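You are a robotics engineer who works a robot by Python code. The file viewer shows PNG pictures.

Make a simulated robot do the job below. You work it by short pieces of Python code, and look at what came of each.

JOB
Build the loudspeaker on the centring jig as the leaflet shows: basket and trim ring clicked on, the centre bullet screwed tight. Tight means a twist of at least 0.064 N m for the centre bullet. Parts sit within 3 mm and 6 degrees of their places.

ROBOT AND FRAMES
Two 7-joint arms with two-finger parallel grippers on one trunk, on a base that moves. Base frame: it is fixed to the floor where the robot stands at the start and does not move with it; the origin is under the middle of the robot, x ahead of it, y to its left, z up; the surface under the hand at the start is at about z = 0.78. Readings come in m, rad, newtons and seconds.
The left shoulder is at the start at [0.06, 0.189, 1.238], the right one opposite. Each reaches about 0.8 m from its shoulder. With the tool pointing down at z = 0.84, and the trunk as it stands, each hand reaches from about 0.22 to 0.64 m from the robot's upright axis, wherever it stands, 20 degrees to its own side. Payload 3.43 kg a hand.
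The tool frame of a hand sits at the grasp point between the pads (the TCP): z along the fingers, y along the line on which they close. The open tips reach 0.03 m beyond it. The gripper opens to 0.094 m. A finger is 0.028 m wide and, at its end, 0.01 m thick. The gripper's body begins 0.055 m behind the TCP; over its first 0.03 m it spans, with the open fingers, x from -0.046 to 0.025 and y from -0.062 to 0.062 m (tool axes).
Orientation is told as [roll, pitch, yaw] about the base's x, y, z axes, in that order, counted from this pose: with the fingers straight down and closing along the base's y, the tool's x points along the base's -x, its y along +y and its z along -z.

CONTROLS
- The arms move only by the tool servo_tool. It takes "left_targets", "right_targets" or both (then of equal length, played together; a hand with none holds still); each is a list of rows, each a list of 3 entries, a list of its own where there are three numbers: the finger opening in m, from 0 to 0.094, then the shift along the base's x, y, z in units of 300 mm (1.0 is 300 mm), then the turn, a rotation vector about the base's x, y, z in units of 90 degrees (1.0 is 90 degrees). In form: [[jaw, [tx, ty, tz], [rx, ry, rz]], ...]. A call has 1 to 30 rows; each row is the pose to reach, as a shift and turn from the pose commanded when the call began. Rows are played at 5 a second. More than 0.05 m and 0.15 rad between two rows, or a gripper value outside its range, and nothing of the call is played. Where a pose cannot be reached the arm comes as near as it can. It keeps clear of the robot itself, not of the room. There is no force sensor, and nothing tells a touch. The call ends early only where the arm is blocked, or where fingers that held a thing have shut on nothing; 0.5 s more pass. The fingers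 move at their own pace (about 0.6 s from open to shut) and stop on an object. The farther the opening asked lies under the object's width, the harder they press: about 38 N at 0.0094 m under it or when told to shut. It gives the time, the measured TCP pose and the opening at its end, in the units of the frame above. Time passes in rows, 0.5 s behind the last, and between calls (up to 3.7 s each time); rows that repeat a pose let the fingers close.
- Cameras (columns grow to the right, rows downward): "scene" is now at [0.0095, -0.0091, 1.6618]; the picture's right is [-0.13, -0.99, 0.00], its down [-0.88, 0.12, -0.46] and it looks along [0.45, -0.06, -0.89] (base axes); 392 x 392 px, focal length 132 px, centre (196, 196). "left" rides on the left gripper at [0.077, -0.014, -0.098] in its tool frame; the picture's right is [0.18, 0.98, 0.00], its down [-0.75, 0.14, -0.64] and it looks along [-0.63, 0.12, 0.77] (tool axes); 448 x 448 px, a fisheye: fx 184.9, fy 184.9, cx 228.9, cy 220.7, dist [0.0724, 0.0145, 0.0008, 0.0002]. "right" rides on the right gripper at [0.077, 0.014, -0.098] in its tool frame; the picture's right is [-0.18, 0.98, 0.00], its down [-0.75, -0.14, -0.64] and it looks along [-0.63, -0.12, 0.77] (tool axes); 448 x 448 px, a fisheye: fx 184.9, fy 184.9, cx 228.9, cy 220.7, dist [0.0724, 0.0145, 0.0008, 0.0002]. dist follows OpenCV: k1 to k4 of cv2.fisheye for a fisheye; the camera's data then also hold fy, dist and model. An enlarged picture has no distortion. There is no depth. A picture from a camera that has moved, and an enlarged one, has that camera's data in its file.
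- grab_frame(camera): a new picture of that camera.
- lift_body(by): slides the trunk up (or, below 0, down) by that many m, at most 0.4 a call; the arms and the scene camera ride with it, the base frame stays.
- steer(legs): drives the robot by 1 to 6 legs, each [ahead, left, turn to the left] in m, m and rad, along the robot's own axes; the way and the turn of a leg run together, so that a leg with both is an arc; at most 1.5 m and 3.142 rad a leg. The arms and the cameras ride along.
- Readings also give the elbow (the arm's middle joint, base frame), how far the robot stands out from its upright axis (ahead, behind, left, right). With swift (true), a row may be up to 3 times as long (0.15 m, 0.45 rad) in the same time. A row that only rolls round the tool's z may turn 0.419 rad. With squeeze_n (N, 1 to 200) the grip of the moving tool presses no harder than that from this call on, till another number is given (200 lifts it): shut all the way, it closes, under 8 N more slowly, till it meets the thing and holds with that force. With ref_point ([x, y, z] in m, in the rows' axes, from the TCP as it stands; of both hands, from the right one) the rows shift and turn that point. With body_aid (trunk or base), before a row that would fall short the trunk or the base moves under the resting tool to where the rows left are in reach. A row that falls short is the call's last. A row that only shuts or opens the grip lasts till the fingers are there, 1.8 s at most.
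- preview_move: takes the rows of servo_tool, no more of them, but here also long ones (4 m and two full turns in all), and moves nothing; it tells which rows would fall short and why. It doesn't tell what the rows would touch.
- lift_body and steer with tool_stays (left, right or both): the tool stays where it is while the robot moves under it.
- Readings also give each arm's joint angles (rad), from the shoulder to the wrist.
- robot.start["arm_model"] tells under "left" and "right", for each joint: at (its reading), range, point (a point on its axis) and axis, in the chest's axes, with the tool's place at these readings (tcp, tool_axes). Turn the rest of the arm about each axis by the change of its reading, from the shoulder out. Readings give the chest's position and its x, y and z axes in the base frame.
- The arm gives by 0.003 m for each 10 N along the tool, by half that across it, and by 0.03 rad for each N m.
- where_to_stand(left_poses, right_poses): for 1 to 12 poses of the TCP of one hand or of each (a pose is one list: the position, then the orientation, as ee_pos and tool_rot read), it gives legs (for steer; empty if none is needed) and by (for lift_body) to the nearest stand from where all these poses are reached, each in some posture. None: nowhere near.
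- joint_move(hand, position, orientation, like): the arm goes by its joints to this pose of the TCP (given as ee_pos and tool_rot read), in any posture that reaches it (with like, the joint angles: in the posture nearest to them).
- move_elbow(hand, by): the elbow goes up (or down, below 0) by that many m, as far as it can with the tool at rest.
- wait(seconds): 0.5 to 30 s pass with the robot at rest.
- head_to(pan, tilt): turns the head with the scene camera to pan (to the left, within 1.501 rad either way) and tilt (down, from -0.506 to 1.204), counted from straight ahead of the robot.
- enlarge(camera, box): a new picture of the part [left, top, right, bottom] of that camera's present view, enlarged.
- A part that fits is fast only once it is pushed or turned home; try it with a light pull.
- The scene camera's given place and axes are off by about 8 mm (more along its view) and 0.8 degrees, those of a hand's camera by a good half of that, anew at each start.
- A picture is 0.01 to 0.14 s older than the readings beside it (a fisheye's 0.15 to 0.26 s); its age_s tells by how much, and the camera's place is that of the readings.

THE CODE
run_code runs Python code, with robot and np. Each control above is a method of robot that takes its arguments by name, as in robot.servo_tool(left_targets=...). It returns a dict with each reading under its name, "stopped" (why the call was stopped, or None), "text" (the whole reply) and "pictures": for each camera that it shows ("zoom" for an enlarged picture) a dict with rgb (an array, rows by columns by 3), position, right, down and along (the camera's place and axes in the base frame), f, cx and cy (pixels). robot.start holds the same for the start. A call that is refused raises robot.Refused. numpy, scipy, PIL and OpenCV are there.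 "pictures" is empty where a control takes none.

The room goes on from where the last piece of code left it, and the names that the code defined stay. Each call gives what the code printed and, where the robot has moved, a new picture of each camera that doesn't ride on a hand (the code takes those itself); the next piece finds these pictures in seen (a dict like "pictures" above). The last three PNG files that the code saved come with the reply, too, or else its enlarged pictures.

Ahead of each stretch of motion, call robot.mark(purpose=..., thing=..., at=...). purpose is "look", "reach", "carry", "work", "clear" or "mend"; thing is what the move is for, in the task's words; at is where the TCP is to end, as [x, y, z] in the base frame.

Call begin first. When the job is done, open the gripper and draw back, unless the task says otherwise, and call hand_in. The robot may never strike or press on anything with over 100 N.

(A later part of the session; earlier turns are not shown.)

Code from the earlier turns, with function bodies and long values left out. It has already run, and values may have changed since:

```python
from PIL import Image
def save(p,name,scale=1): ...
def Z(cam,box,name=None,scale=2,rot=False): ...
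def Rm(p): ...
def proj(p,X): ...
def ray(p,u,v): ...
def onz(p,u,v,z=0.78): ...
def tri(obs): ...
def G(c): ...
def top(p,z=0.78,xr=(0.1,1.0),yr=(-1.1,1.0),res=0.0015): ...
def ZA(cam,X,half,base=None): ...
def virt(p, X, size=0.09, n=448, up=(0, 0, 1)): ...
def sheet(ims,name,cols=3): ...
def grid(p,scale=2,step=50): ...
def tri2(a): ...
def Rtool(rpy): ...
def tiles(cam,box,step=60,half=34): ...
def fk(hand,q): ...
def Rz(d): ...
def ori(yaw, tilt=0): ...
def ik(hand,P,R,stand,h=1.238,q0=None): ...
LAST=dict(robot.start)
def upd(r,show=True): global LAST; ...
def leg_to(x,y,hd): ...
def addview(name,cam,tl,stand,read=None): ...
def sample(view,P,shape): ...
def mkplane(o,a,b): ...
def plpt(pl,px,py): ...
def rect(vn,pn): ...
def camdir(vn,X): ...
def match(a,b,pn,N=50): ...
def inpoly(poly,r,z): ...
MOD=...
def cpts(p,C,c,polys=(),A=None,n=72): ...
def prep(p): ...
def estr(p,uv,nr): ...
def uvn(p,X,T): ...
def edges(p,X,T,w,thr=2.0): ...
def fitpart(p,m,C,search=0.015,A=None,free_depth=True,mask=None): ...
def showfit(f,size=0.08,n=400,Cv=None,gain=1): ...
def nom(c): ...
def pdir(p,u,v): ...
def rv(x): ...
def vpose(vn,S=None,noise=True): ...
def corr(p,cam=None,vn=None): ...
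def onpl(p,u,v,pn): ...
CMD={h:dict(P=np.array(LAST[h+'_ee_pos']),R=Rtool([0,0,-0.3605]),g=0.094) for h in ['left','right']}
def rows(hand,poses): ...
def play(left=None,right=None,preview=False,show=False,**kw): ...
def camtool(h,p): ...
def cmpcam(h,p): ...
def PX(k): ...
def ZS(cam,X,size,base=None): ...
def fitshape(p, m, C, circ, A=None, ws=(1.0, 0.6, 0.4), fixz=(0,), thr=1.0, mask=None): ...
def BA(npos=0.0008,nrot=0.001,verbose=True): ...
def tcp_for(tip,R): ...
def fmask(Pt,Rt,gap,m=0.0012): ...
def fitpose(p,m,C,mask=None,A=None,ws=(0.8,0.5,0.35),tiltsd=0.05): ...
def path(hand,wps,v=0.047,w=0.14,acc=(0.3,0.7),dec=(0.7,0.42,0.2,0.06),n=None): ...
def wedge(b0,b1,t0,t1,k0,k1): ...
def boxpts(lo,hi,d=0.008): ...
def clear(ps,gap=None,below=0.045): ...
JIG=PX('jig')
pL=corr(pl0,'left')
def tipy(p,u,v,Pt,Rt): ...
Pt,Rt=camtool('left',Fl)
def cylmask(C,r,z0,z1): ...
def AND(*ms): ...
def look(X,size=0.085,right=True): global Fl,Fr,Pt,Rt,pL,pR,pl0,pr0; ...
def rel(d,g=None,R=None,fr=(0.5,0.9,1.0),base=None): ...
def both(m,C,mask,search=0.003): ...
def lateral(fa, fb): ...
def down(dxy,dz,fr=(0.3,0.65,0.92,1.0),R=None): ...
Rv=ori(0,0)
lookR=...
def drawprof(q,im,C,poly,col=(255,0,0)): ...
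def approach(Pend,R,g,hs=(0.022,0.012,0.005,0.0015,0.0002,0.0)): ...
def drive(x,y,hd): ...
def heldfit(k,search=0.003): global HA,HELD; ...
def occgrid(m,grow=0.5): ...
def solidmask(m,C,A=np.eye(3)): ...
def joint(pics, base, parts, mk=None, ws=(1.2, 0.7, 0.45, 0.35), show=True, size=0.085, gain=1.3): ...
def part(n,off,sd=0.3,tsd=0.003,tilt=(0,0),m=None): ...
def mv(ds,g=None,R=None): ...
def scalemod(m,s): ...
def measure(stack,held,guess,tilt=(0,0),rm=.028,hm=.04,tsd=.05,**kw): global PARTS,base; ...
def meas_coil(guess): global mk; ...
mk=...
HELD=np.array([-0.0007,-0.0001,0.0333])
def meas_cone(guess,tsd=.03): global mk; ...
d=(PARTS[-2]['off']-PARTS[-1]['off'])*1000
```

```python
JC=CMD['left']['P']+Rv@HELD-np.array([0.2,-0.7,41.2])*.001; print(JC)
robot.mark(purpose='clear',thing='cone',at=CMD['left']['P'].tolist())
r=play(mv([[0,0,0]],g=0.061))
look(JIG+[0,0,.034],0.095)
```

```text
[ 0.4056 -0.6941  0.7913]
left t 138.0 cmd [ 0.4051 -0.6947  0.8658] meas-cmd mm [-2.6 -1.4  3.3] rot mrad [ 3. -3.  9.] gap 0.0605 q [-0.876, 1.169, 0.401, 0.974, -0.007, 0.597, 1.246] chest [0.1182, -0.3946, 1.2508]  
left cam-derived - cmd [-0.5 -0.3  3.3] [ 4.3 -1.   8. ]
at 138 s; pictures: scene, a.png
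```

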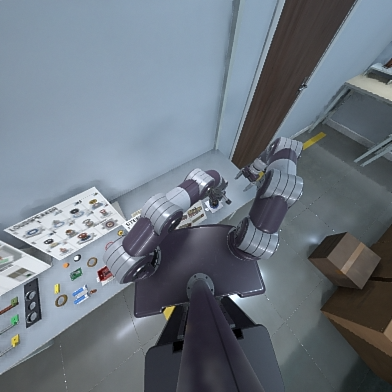

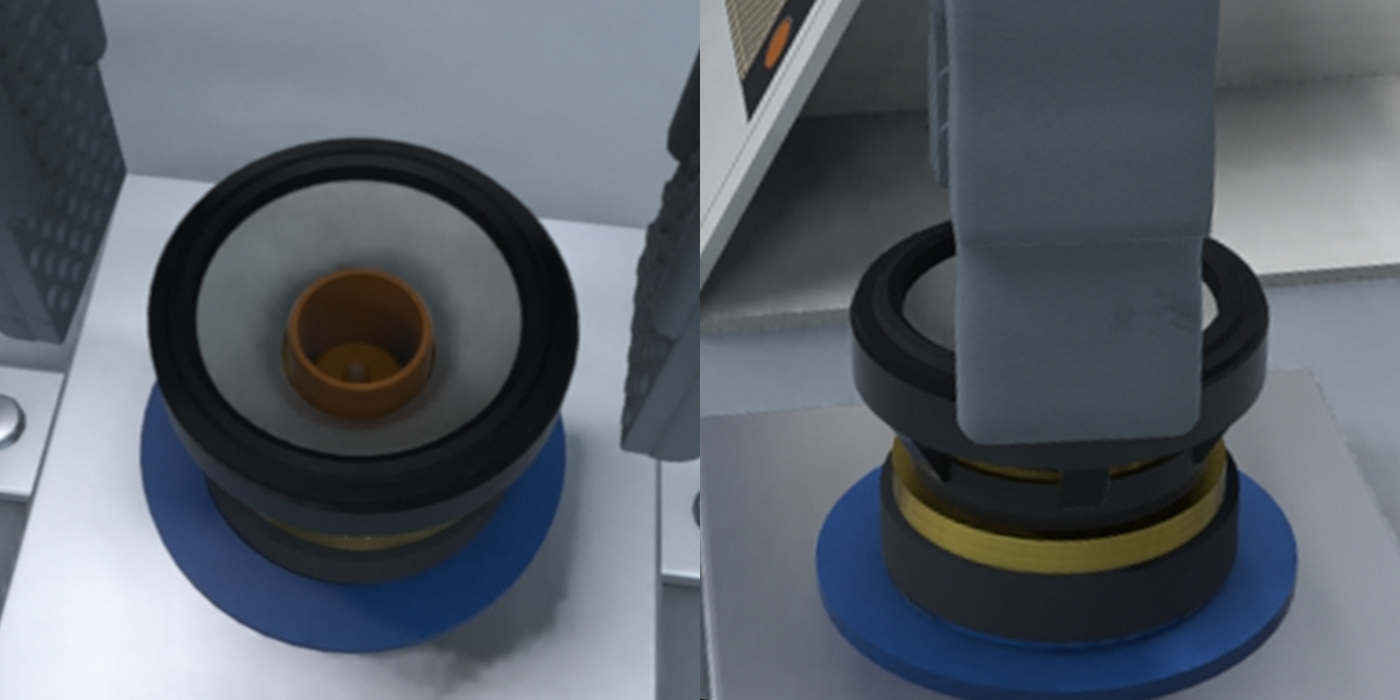

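```python
mk=fmask(Pt,Rt,LAST['left_finger_gap']); HELD=np.array([-0.0006,-0.0002,0.043])
MOD['cone2']=dict(polys=MOD['cone']['polys'],circ=[(21.12,10.8,[(-180,-100),(100,180)])])
MOD['basket2']=dict(polys=MOD['basket']['polys'],circ=[(28.1,14.05,[(-70,70)])],circ1=[(28.1,14.05,[(-75,75)]),(20.55,0,[(-70,70)])])
measure([part('magnet2',[0.05,-.8,4.88],[.6,.6,.1],.002),part('basket2',[.14,-1.3,20.1],.5,.003),part('coil2',[.1,-.9,16.7],[1,1,.02],.001)],'cone2',[0,-.8,31.5],hm=.07,rm=.031,show=False,tsd=.02)
RG=PX('ring'); OFF=JC-JIG+[0,0,.001]; print(OFF)
if abs(PARTS[-1]['off'][2]-0.0314)<0.001:
    ps=path('left',[([0.405,-0.692,0.96],Rv,.062),([0.42,-0.61,1.095],Rv,.068),([0.48,-0.38,1.125],Rv,.076),([0.48,-0.14,1.12],Rv,.078),([0.48,0.01,1.0],Rv,.078),(RG+OFF+[0,0,0.047],Rv,.078)],v=0.048,dec=(0.7,0.42,0.2,0.06,0.01))
    clear(ps,below=0)
    robot.mark(purpose='reach',thing='trim ring',at=(RG+[0,0,0.031]).tolist())
    r=play(ps)
    look(RG+[0,0,.006],0.095,right=False); mk=fmask(Pt,Rt,LAST['left_finger_gap'])
    fr_=fitpart(pL,MOD['ring'],RG,0.008,mask=mk); o=pL['position']; X=o+(fr_['C']-o)*((0.7808-o[2])/(fr_['C'][2]-o[2]))
    f=fitshape(pL,None,X,[(30.3,8.7,[(-180,-88),(88,180)]),(30.3,8.7,[(-60,60)]),(30.3,0,[(-60,60)]),(25.2,8.7),(25.2,6.5,[(-180,-130),(130,180)]),(28.4,0,[(-180,-140),(140,180)])]); print('rel',f['C']-Pt)
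    im=lookR(JIG+[0,0,.025]); sheet([showfit(f,0.08,700,gain=1.3),im],'a.png',2)
```

```text
base [[0.4051, -0.6943, 0.7938], [0.4043, -0.6934, 0.7932]]
jig2 off [-0. -0.  0.] tilt [0.4 0.5] [(49, 0.36), (72, 0.12)]
magnet2 off [ 0.04 -0.63  4.75] tilt [0.9 0.7] [(44, 0.57), (63, 0.4)]
basket2 off [ 0.16 -1.38 20.12] tilt [ 1.7 -0.1] [(38, 0.28), (81, 0.17)]
coil2 off [ 0.1  -0.96 16.7 ] tilt [0.  0.1] [(44, 0.11)]
cone2 off [ 0.49 -0.63 31.46] tilt [ 9.9 13.6] [(54, 0.11), (12, 0.13)]
held [-0.0009 -0.0001  0.0438]
[ 0.0023  0.0001 -0.0025]
28 rows; clearance mm [ 45  46  47  50  48  48  50  41  38  40  44  45  45  44  43  42  38  37
  65  92 114 126 111  95  87  84  83  83]
left t 144.7 cmd [0.4807 0.0299 0.8255] meas-cmd mm [-1.8  0.5  2.4] rot mrad [ 1. -6.  6.] gap 0.0786 q [1.197, 0.93, 0.745, 1.323, 0.026, 0.138, -0.862] chest [0.119, -0.3907, 1.2508]  
left cam-derived - cmd [-1.8 -0.8  2.1] [ 2.5 -5.5  3.8]
[0.4769 0.0279 0.7808] [(np.float64(30.3), np.float64(8.7), 62), (np.float64(30.4), np.float64(9.12), 39), (np.float64(30.28), np.float64(0.24), 39), (np.float64(25.21), np.float64(8.91), 114), (np.float64(28.31), np.float64(1.3), 30), (np.float64(28.33), np.float64(1.27), 26)] 0.1
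rel [-0.0019 -0.0013 -0.0469]
at 145 s; pictures: scene, a.png
```

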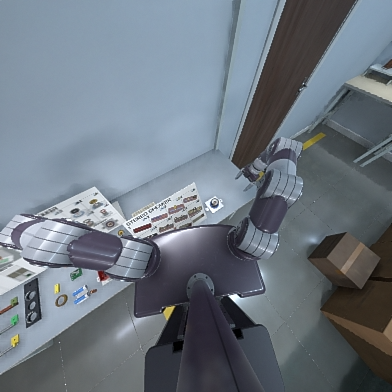

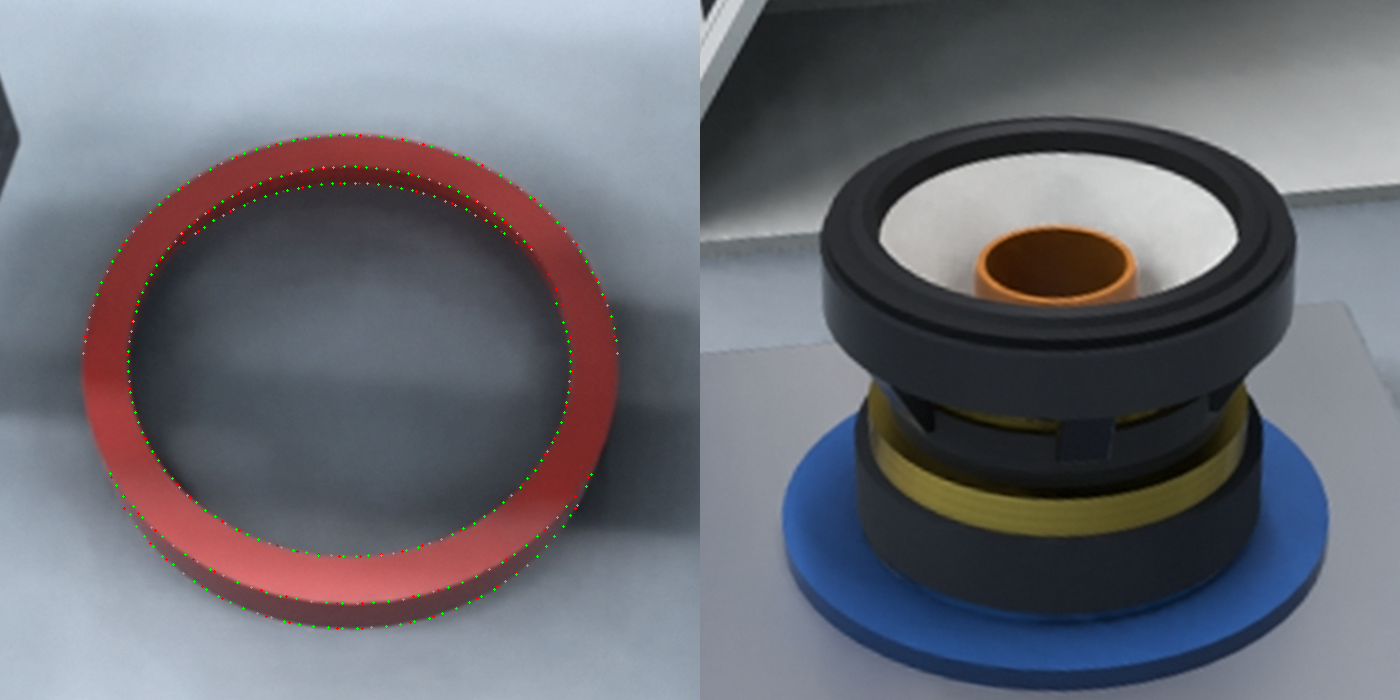

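```python
MOD['ring']=dict(polys=[[(28.6,0),(30.3,0),(30.3,8.7),(25.2,8.7),(25.2,6.3),(28.6,6.3)]],circ=[(30.3,8.65,[(-180,-88),(88,180)]),(30.3,0,[(-70,70)]),(25.2,8.7)])
ps=rel([-0.0017,-0.0013,-0.0157],g=0.070,fr=(0.3,0.7,0.93,1.0)); ps+=[(ps[-1][0],ps[-1][1],0.047)]
r=play(ps,squeeze_n=200)
HELD=np.array([0,0,0.031]); gc=heldfit('ring',0.004)
```

```text
left t 146.2 cmd [0.479  0.0286 0.8098] meas-cmd mm [-3.5 -1.7  2. ] rot mrad [ 4. -1.  5.] gap 0.0593 q [1.197, 0.983, 0.745, 1.288, 0.007, 0.122, -0.841] chest [0.1191, -0.3908, 1.2508]  
left cam-derived - cmd [-2.5 -0.6  0.5] [ 2.3 -1.6  3.5]
held [ 0.0004 -0.0001  0.0295] axis in tool [-0.0003 -0.0091 -1.    ] res 0.2304819575336497
at 146 s; pictures: scene, a.png
```

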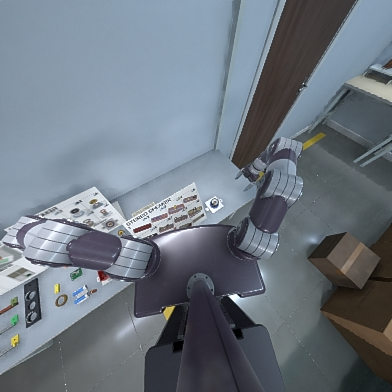

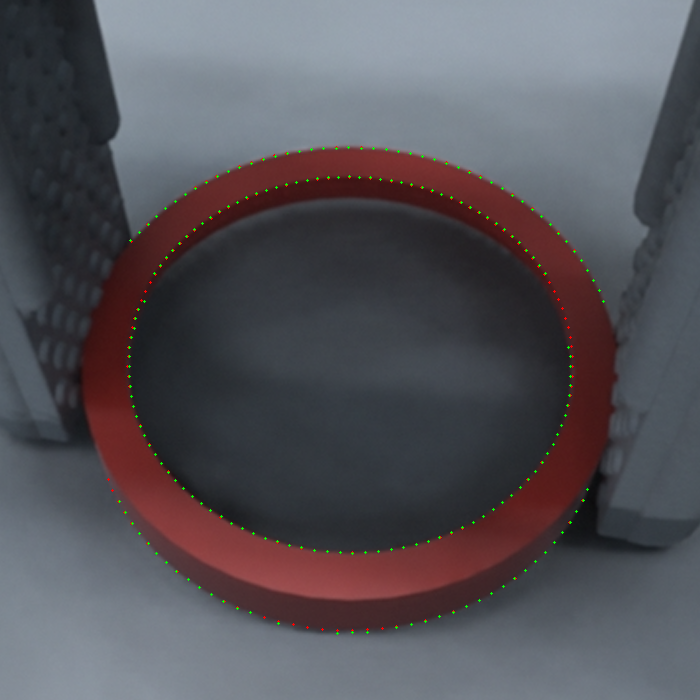

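```python
g=0.047; Pj=JC+[0.0002,-0.0012,0.0495]-Rv@HELD
ps=path('left',[([0.48,0.02,0.99],Rv,g),([0.48,-0.13,1.125],Rv,g),([0.48,-0.38,1.13],Rv,g),([0.42,-0.61,1.10],Rv,g),(Pj+[0,0.002,0.10],Rv,g),(Pj+[0,0,0.036],Rv,g)],v=0.048,acc=(0.15,0.45,0.8),dec=(0.8,0.5))+approach(Pj,Rv,g,(0.02,0.009,0.003,0.0005,0))
clear(ps,0.06,0.031)
robot.mark(purpose='carry',thing='trim ring',at=(Pj-[0,0,.012]).tolist())
r=play(ps)
def meas_ring(guess,tsd=.03,sd=.8,dz=0):
    global mk
    look(JIG+[0,0,.034],0.095); mk=fmask(Pt,Rt,LAST['left_finger_gap']); Image.open('a.png').save('b.png')
    measure([part('magnet2',[0.05,-.6,4.88],[.6,.6,.1],.002),part('basket2',[.14,-1.0,20.1+dz],sd,.02),part('coil2',[.1,-.7,16.7+dz],[1,1,.02],.001),part('cone2',[.3,-.6,31.45+dz],[1,1,.1 if dz==0 else 1],.003)],'ring',guess,hm=.065,rm=.033,gain=1.5,tsd=tsd,size=0.09)
meas_ring([0,-1.3,49.5])
```

```text
31 rows; clearance mm [ 72  73  84 104 127 126 108  83  54  45  45  47  48  49  49  48  46  41
  38  39  43  48  54  52  48  47  46  46  46  45  45]
Traceback (most recent call last):
  File "code89", line 6, in <module>
    r=play(ps)
  File "code17", line 39, in play
    r=upd(robot.servo_tool(**a,**kw),show)
          ~~~~~~~~~~~~~~~~^^^^^^^^^^
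Refused: the rows must be a list of 1 to 30 entries
at 146 s; pictures: none, as the robot has not moved
```

```python
ps=path('left',[([0.48,0.015,0.985],Rv,g),([0.48,-0.135,1.12],Rv,g),([0.48,-0.38,1.125],Rv,g),([0.42,-0.61,1.10],Rv,g),(Pj+[0,0.002,0.10],Rv,g),(Pj+[0,0,0.036],Rv,g)],v=0.0492,acc=(0.15,0.5,0.85),dec=(0.8,0.5))+approach(Pj,Rv,g,(0.02,0.009,0.003,0.0005,0))
clear(ps,0.06,0.031)
def meas_ring(guess,tsd=.03,sd=.8,dz=0):
    global mk
    look(JIG+[0,0,.034],0.095); mk=fmask(Pt,Rt,LAST['left_finger_gap']); Image.open('a.png').save('b.png')
    measure([part('magnet2',[0.05,-.6,4.88],[.6,.6,.1],.002),part('basket2',[.14,-1.0,20.1+dz],sd,.02),part('coil2',[.1,-.7,16.7+dz],[1,1,.02],.001),part('cone2',[.3,-.6,31.45+dz],[1,1,.1 if dz==0 else 1],.003)],'ring',guess,hm=.065,rm=.033,gain=1.5,tsd=tsd,size=0.09)
r=play(ps)
meas_ring([0,-1.3,49.5])
```

```text
30 rows; clearance mm [ 72  74  87 108 128 115  94  63  41  38  41  42  43  44  44  42  39  36
  37  42  47  53  52  48  47  46  46  46  45  45]
left t 153.2 cmd [ 0.4062 -0.6952  0.8703] meas-cmd mm [-3.2  0.2  1.1] rot mrad [ 4. -1.  5.] gap 0.0593 q [-0.876, 1.206, 0.309, 1.051, -0.007, 0.576, 1.243] chest [0.118, -0.3948, 1.2545]  
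left cam-derived - cmd [-3.7  0.2  2.6] [ 1.8 -2.4  2.5]
base [[0.4025, -0.6932, 0.7946], [0.4031, -0.6953, 0.794]]
jig2 off [-0.  0.  0.] tilt [0.1 2.7] [(45, 0.6), (72, 0.15)]
magnet2 off [ 0.03 -0.7   4.83] tilt [1.  1.5] [(44, 0.48), (67, 0.43)]
basket2 off [ 0.17 -1.31 20.1 ] tilt [-0.7  0.6] [(25, 0.14), (88, 0.19)]
coil2 off [ 0.59 -1.01 16.7 ] tilt [-0.1  0. ] [(36, 0.49)]
cone2 off [ 0.29 -0.7  31.34] tilt [0.3 1.1] [(54, 0.1), (4, 0.32)]
ring off [-0.18 -1.84 48.92] tilt [  3.  -15.2] [(192, 0.3), (107, 0.23)]
held [ 0.0002 -0.      0.0294]
at 153 s; pictures: scene, b.png, a.png
```

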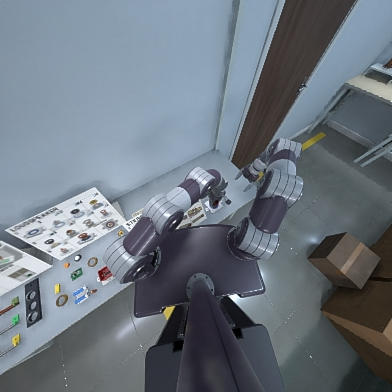

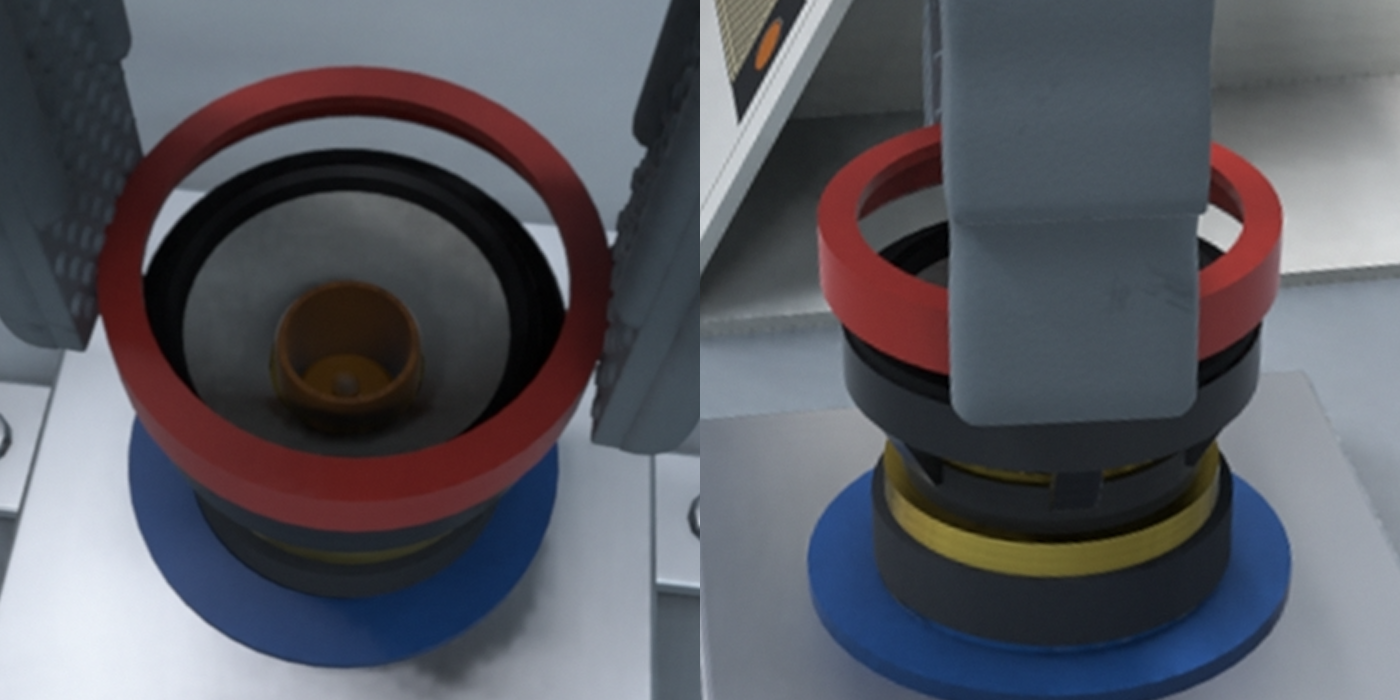

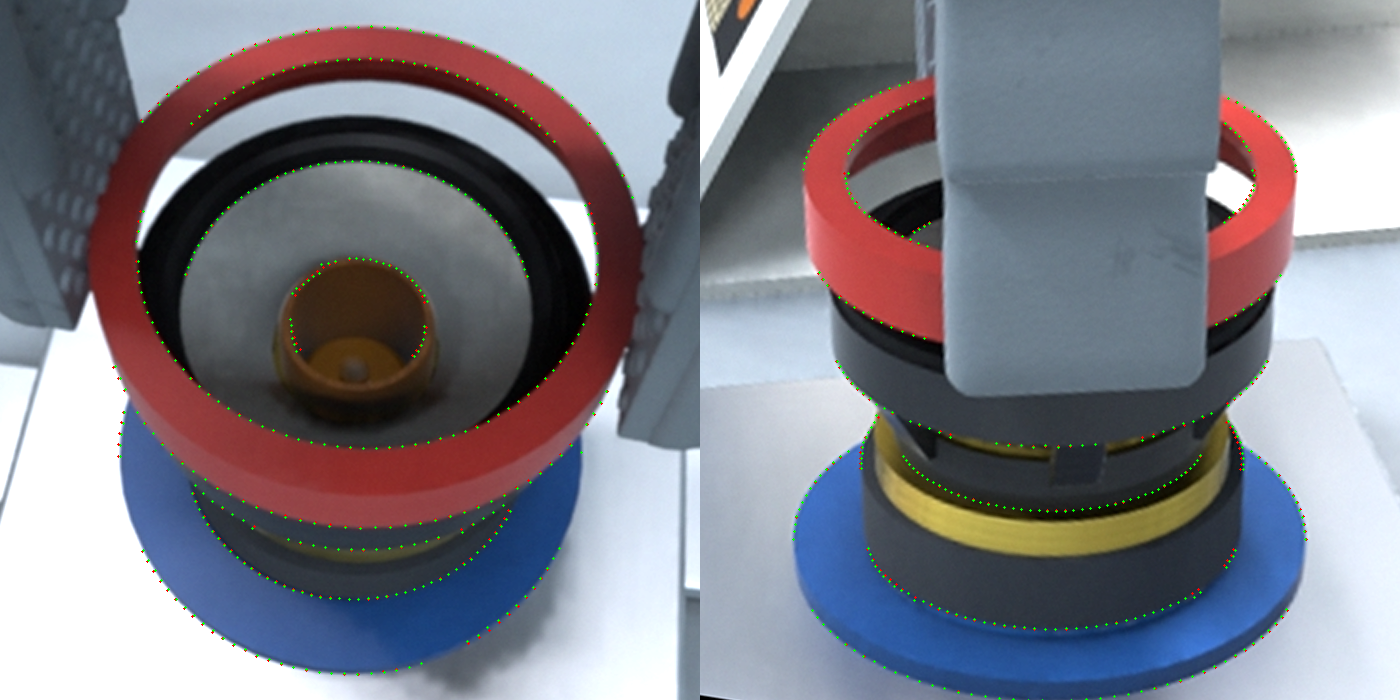

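```python
def mvr(ds,rot):
    c=CMD['left']; R=rv(np.array(rot)*.001)@c['R']; sh=c['R']@HELD-R@HELD
    return [(c['P']+sh+np.array(d)*.001,R,c['g']) for d in ds]
HELD=np.array([0.0002,0,0.0294])
r=play(mvr([[.1,.3,-1.2],[.1,.35,-3.2],[.1,.35,-4.7],[.1,.35,-4.9]],[-14,-3,0]))
meas_ring([0,-1.3,44])
```

```text
left t 154.1 cmd [ 0.4062 -0.6944  0.8654] meas-cmd mm [-4.  -0.7  2.6] rot mrad [ 5. -1.  5.] gap 0.0593 q [-0.874, 1.21, 0.316, 1.054, -0.005, 0.552, 1.241] chest [0.118, -0.3948, 1.2545]  
left cam-derived - cmd [-3.1  0.9  2.4] [ 7.4 -1.5  2.9]
base [[0.4032, -0.6941, 0.7928], [0.4032, -0.6952, 0.7939]]
jig2 off [0. 0. 0.] tilt [0.2 1.8] [(46, 0.6), (72, 0.16)]
magnet2 off [ 0.02 -0.71  4.82] tilt [0.9 1.3] [(43, 0.48), (66, 0.39)]
basket2 off [ 0.12 -1.49 20.25] tilt [ 1.4 -1.8] [(24, 0.2), (82, 0.2)]
coil2 off [ 0.03 -1.05 16.7 ] tilt [-0.  0.] [(38, 0.26)]
cone2 off [ 0.26 -0.78 31.35] tilt [0.5 0.7] [(54, 0.11), (7, 0.15)]
ring off [-0.15  0.32 45.51] tilt [ 0.1 -5.6] [(190, 0.28), (110, 0.23)]
held [ 0.0002 -0.0001  0.0294]
at 154 s; pictures: scene, b.png, a.png
```

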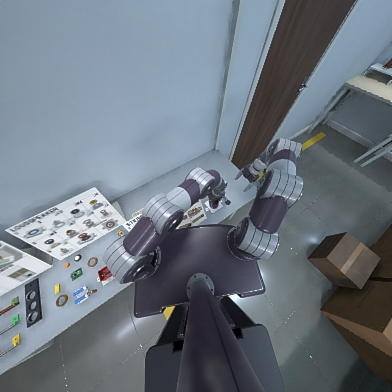

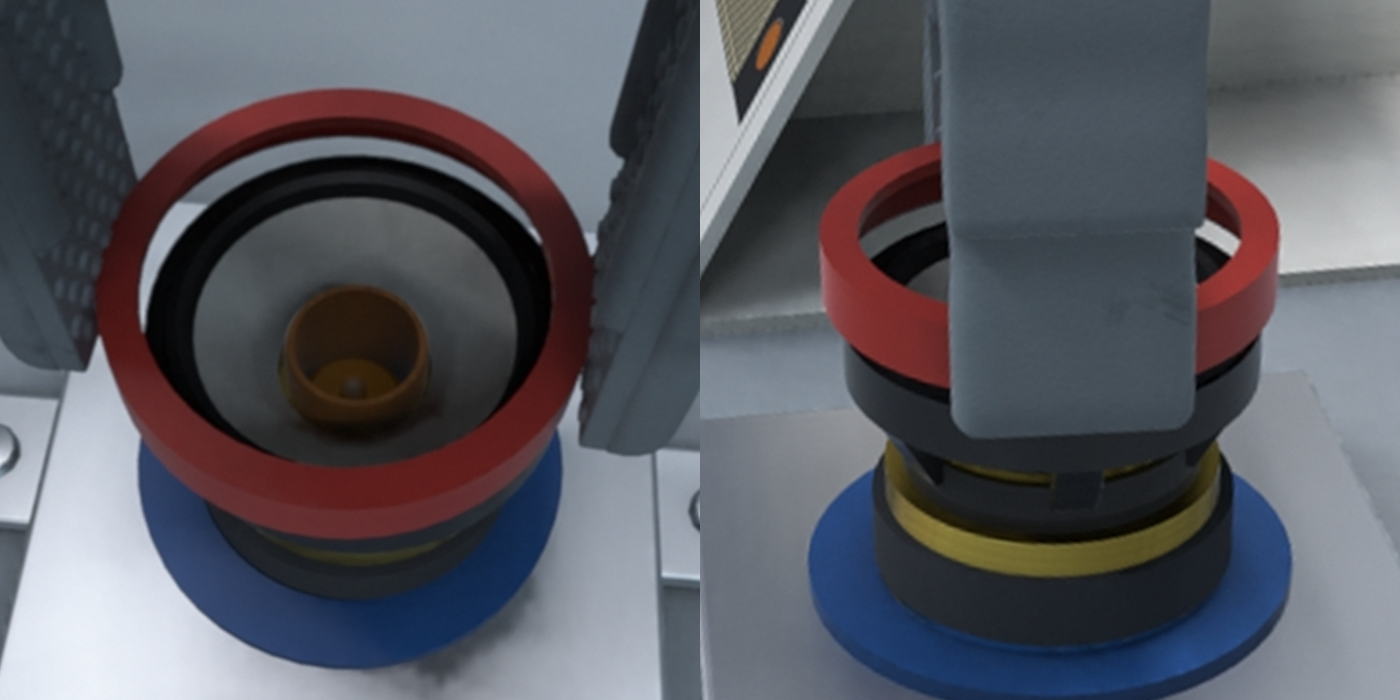

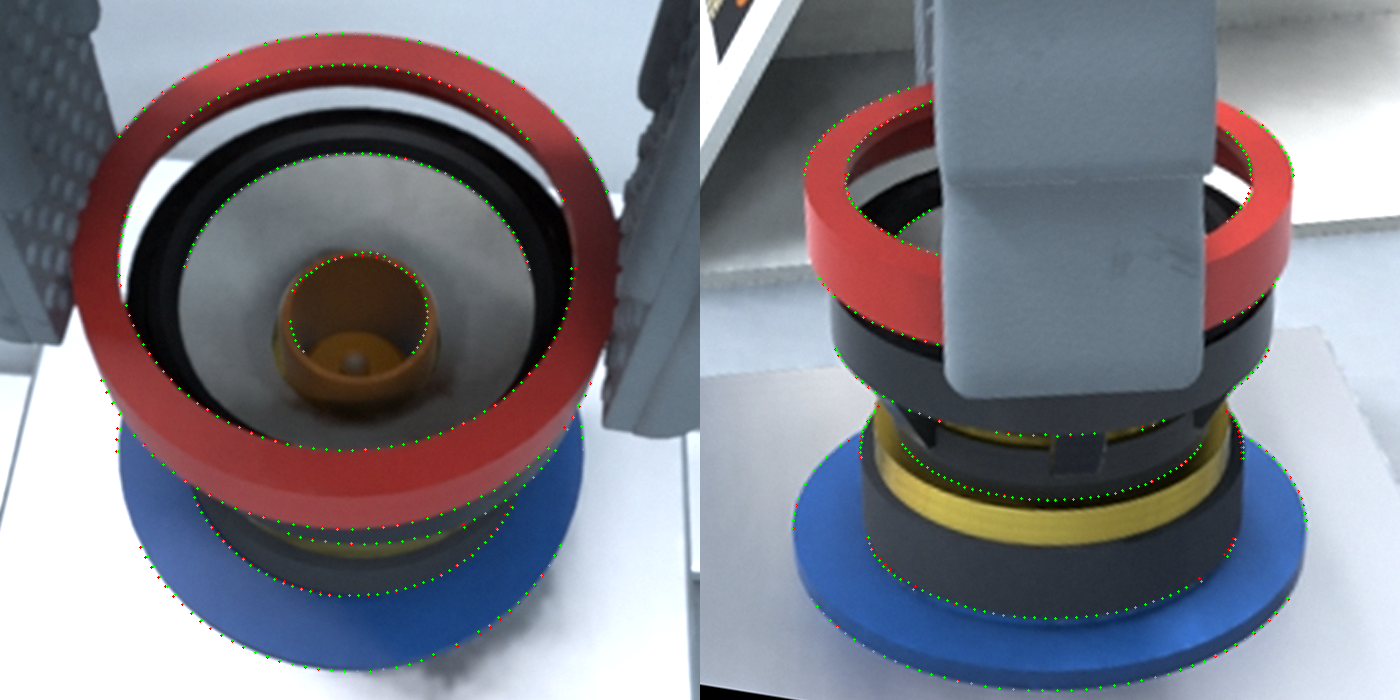

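```python
r=play(mv([[.15,-.9,-.6],[.2,-1.2,-1.4],[.2,-1.2,-1.6]]))
meas_ring([0,-1.2,43.5])
```

```text
left t 155.1 cmd [ 0.4064 -0.6956  0.8638] meas-cmd mm [-3.8 -0.2  2.1] rot mrad [ 5. -1.  5.] gap 0.0593 q [-0.876, 1.223, 0.309, 1.037, -0.005, 0.562, 1.243] chest [0.118, -0.3948, 1.2545]  
left cam-derived - cmd [-2.4  0.1  3.1] [ 7.  -2.8  2.4]
base [[0.4036, -0.6944, 0.7946], [0.4032, -0.6951, 0.7938]]
jig2 off [0. 0. 0.] tilt [0.3 1.7] [(44, 0.59), (72, 0.18)]
magnet2 off [ 0.05 -0.71  4.81] tilt [1.  1.4] [(43, 0.56), (66, 0.3)]
basket2 off [ 0.18 -0.54 19.57] tilt [1.5 0.1] [(11, 0.35), (71, 0.15)]
coil2 off [-0.01 -1.02 16.7 ] tilt [-0.  0.] [(40, 0.15)]
cone2 off [ 0.32 -0.73 31.38] tilt [0.3 1. ] [(54, 0.1), (13, 0.1)]
ring off [ 0.35 -1.39 42.79] tilt [-0.9 -4.8] [(188, 0.27), (112, 0.22)]
held [ 0.0002 -0.      0.0294]
at 155 s; pictures: scene, b.png, a.png
```

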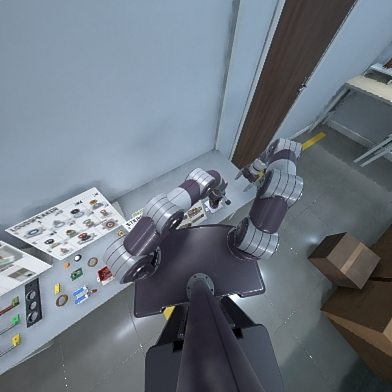

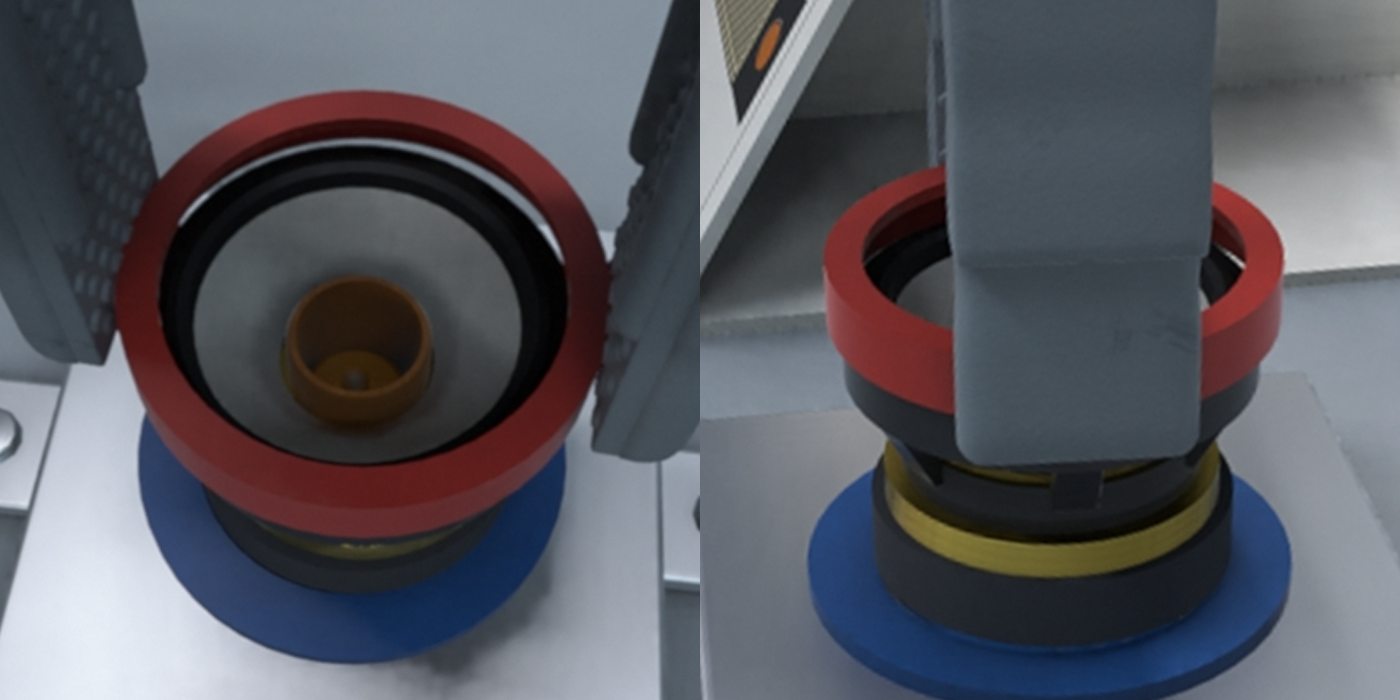

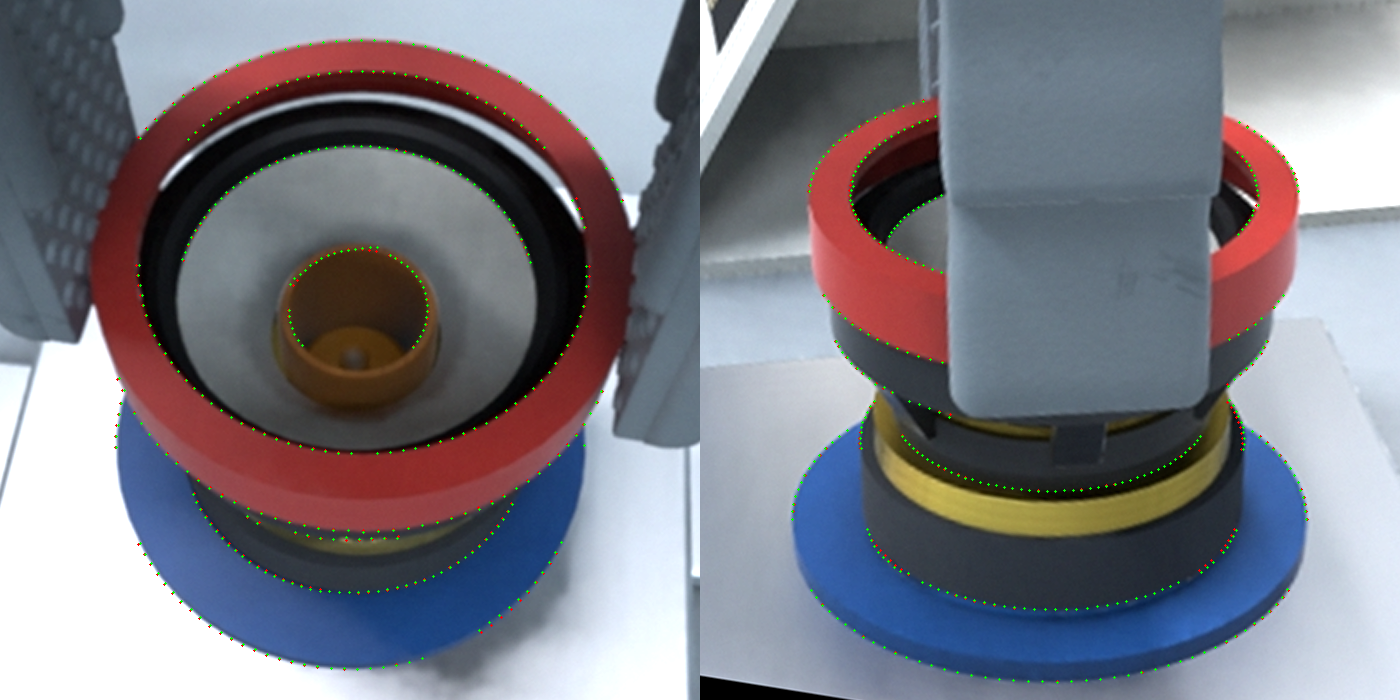

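```python
def meas_ring(guess,tsd=.03,dz=0):
    global mk
    look(JIG+[0,0,.034],0.095); mk=fmask(Pt,Rt,LAST['left_finger_gap']); Image.open('a.png').save('b.png')
    measure([part('magnet2',[0.05,-.6,4.88],[.6,.6,.1],.002),part('basket2',[.14,-1.0,20.1+dz],[.8,.8,.05 if dz==0 else 2],.02),part('coil2',[.1,-.7,16.7+dz],[1,1,.02 if dz==0 else 1],.001),part('cone2',[.3,-.6,31.4+dz],[1,1,.1 if dz==0 else 1],.003)],'ring',guess,hm=.065,rm=.033,gain=1.5,tsd=tsd,size=0.09)
r=play(mv([[-.1,0,-.8],[-.1,0,-1.8],[-.1,0,-2.8],[-.1,0,-3.2]]))
meas_ring([0.2,-1.2,39.8])
```

```text
left t 156.4 cmd [ 0.4063 -0.6956  0.8606] meas-cmd mm [-3.7 -1.   3. ] rot mrad [ 8. -2.  5.] gap 0.0593 q [-0.874, 1.23, 0.309, 1.033, -0.005, 0.56, 1.241] chest [0.118, -0.3948, 1.2544]  
left cam-derived - cmd [-3.3  0.2  1.8] [ 7.7 -0.5  3.5]
base [[0.4029, -0.6936, 0.7915], [0.4033, -0.6951, 0.7935]]
jig2 off [0. 0. 0.] tilt [0.1 1.1] [(44, 0.51), (72, 0.13)]
magnet2 off [ 0.   -0.7   4.76] tilt [1.9 1.6] [(42, 0.54), (67, 0.45)]
basket2 off [ 0.05 -1.27 20.09] tilt [ 3.3 -1. ] [(64, 0.19)]
coil2 off [ 0.02 -1.   16.7 ] tilt [-0.   0.1] [(42, 0.2)]
cone2 off [ 0.25 -1.4  31.37] tilt [0.4 0.9] [(54, 0.11), (11, 0.14)]
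ring off [ 0.1  -2.03 41.34] tilt [ 0.9 -6.7] [(192, 0.23), (114, 0.17)]
held [ 0.0001 -0.      0.0295]
at 156 s; pictures: scene, b.png, a.png
```

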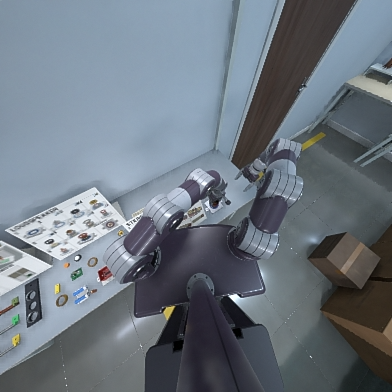

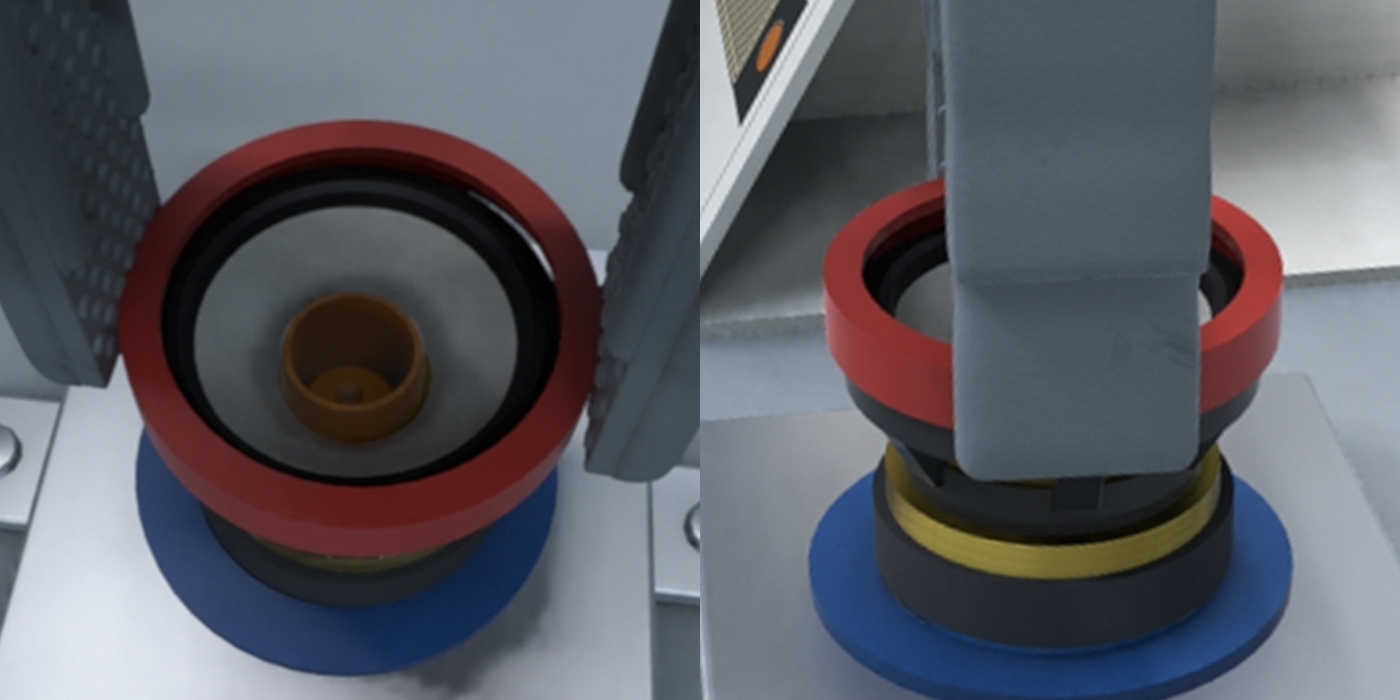

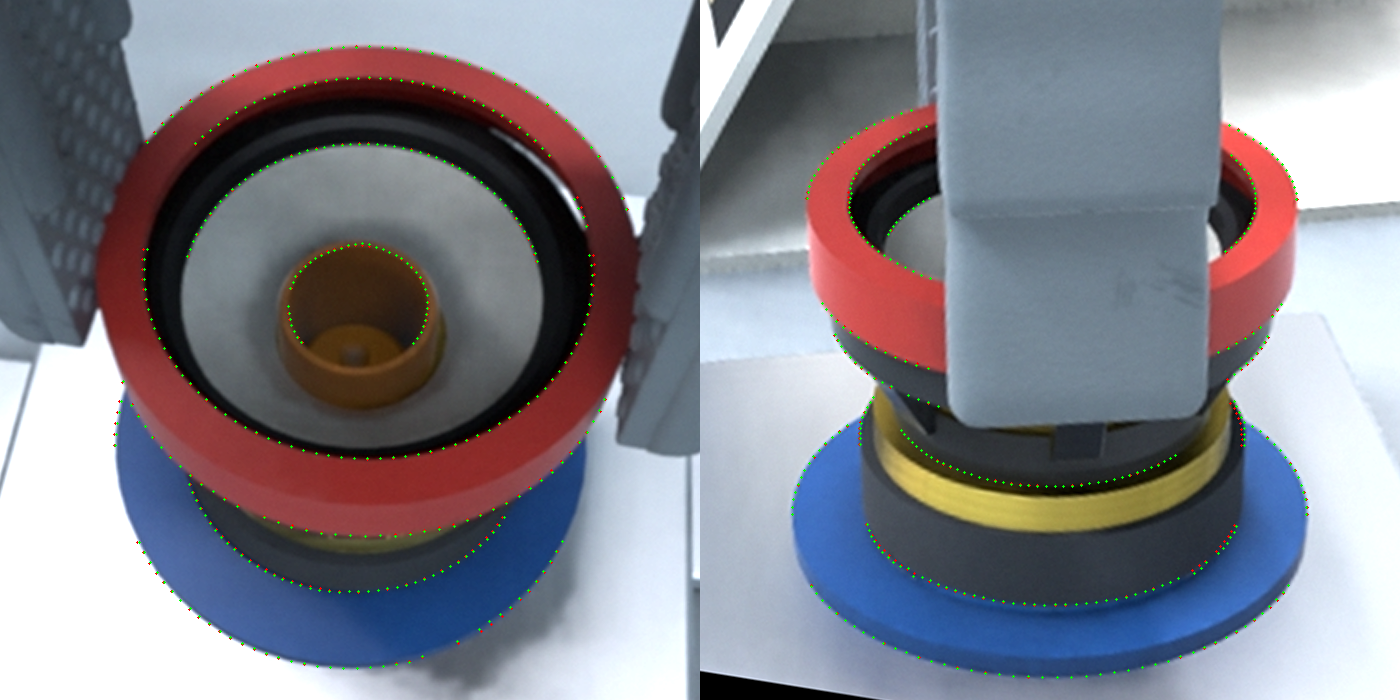

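```python
r=play(mv([[0,.5,0],[0,.8,-.3],[0,.85,-1.0],[0,.85,-1.3]]))
meas_ring([0.1,-1.2,39.5])
```

```text
left t 157.3 cmd [ 0.4063 -0.6948  0.8593] meas-cmd mm [-2.5 -0.2  3.1] rot mrad [ 6. -1.  5.] gap 0.0593 q [-0.874, 1.227, 0.312, 1.038, -0.005, 0.552, 1.241] chest [0.118, -0.3948, 1.2545]  
left cam-derived - cmd [-1.5  1.4  3.6] [ 7.3 -0.3  4.3]
base [[0.4047, -0.6932, 0.794], [0.4032, -0.6948, 0.7936]]
jig2 off [0. 0. 0.] tilt [0.  1.1] [(44, 0.43), (72, 0.12)]
magnet2 off [-0.   -0.7   4.77] tilt [1.8 1.6] [(39, 0.66), (64, 0.49)]
basket2 off [ 0.16 -4.4  20.1 ] tilt [26.3 46.9] [(1, 0.27), (45, 0.32)]
coil2 off [-0.12 -0.6  16.7 ] tilt [0.  0.1] [(44, 0.11)]
cone2 off [ 0.18 -1.01 31.39] tilt [0.5 0.8] [(54, 0.11), (14, 0.09)]
ring off [ 0.   -0.47 39.33] tilt [ 0.7 -3.5] [(186, 0.22), (98, 0.13)]
held [ 0.0001 -0.      0.0295]
at 157 s; pictures: scene, b.png, a.png
```

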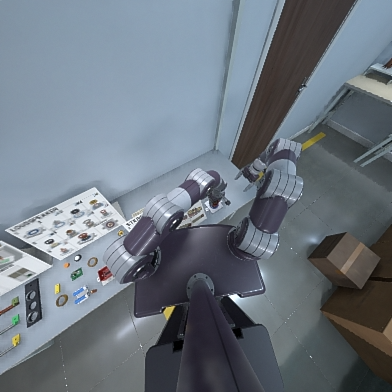

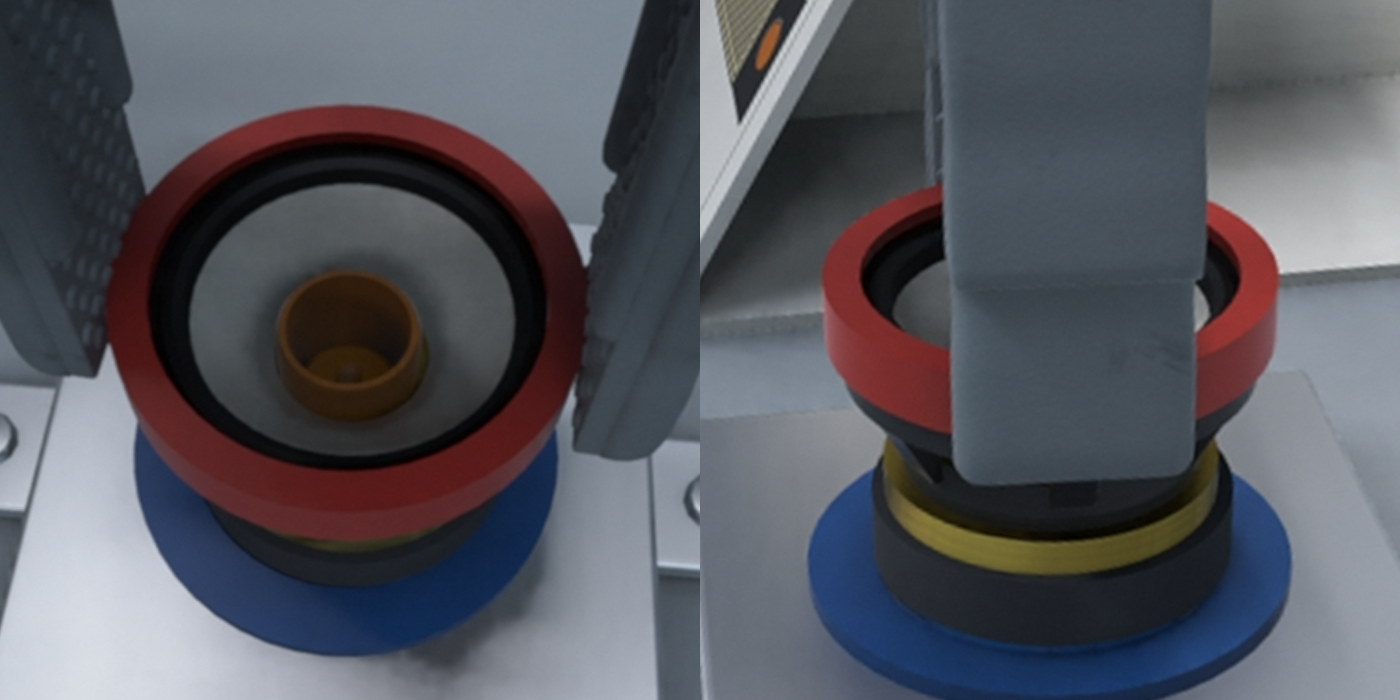

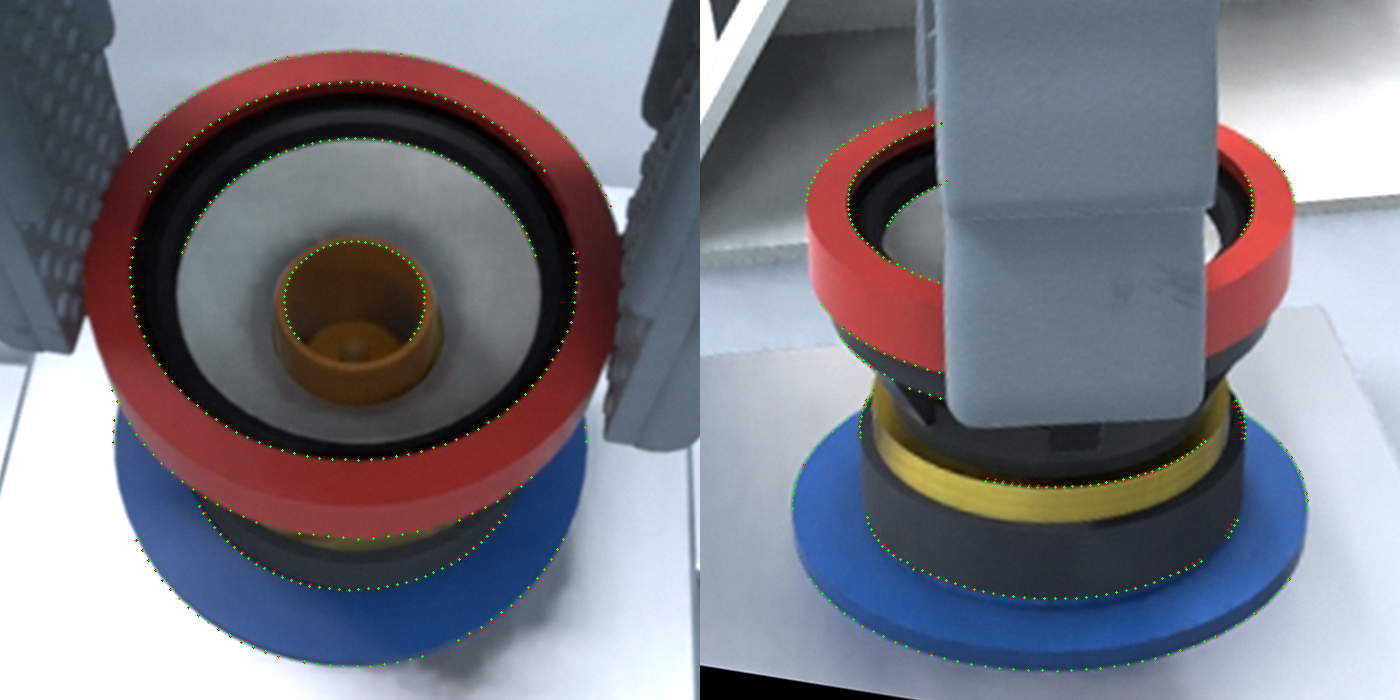

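```python
MOD['plate4']=dict(polys=MOD['plate']['polys'],circ=[],circ1=[(23,2.8,[(-70,70)]),(23,7.9,[(-50,50)])])
MOD['basket0']=dict(polys=MOD['basket']['polys'],circ=[])
def meas_ring(guess,tsd=.03,dz=0):
    global mk
    look(JIG+[0,0,.034],0.095); mk=fmask(Pt,Rt,LAST['left_finger_gap']); Image.open('a.png').save('b.png')
    measure([part('magnet2',[0.05,-.6,4.88],[.6,.6,.1],.002),part('plate4',[.05,-.6,12.2+dz],[.8,.05,2],.002),part('basket0',[.1,-.6,20.1+dz],.1),part('coil2',[.0,-.6,16.7+dz],[1,1,.02 if dz==0 else 1],.001),part('cone2',[.2,-.7,31.4+dz],[1,1,.1 if dz==0 else 1],.003)],'ring',guess,hm=.065,rm=.033,gain=1.5,tsd=tsd,size=0.09)
robot.mark(purpose='work',thing='trim ring',at=(CMD['left']['P']-[0,0,.0015]).tolist())
r=play(mv([[0,0,-1.5],[0,0,-3.5],[0,0,-5.6],[0,0,-7.2],[0,0,-7.6]]))
meas_ring([0.0,-.6,37.6])
```

```text
left t 158.5 cmd [ 0.4063 -0.6948  0.8517] meas-cmd mm [-2.5 -1.5  9.2] rot mrad [ 8. -2.  6.] gap 0.0593 q [-0.873, 1.25, 0.302, 1.016, -0.003, 0.567, 1.239] chest [0.1177, -0.3931, 1.2552]  
left cam-derived - cmd [-1.7 -1.4  9. ] [ 8.2 -0.7  4.1]
base [[0.4039, -0.6951, 0.794], [0.4024, -0.6933, 0.7936]]
jig2 off [-0.  0.  0.] tilt [1.2 0.5] [(44, 0.7), (72, 0.2)]
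magnet2 off [ 0.07 -0.74  4.69] tilt [2.9 1.6] [(40, 0.51), (65, 0.38)]
plate4 off [ 0.61 -0.6  11.79] tilt [0.6 1.2] [(72, 0.15)]
basket0 off [ 0.1 -0.6 20.1] tilt [0. 0.] []
coil2 off [ 0.44 -0.91 16.7 ] tilt [0. 0.] [(44, 0.14)]
cone2 off [ 0.69 -1.31 31.35] tilt [0.5 0.7] [(54, 0.11), (14, 0.12)]
ring off [ 0.56 -1.27 37.3 ] tilt [ 0.9 -4.5] [(210, 0.17), (98, 0.12)]
held [ 0.0002 -0.0001  0.0294]
at 159 s; pictures: scene, b.png, a.png
```

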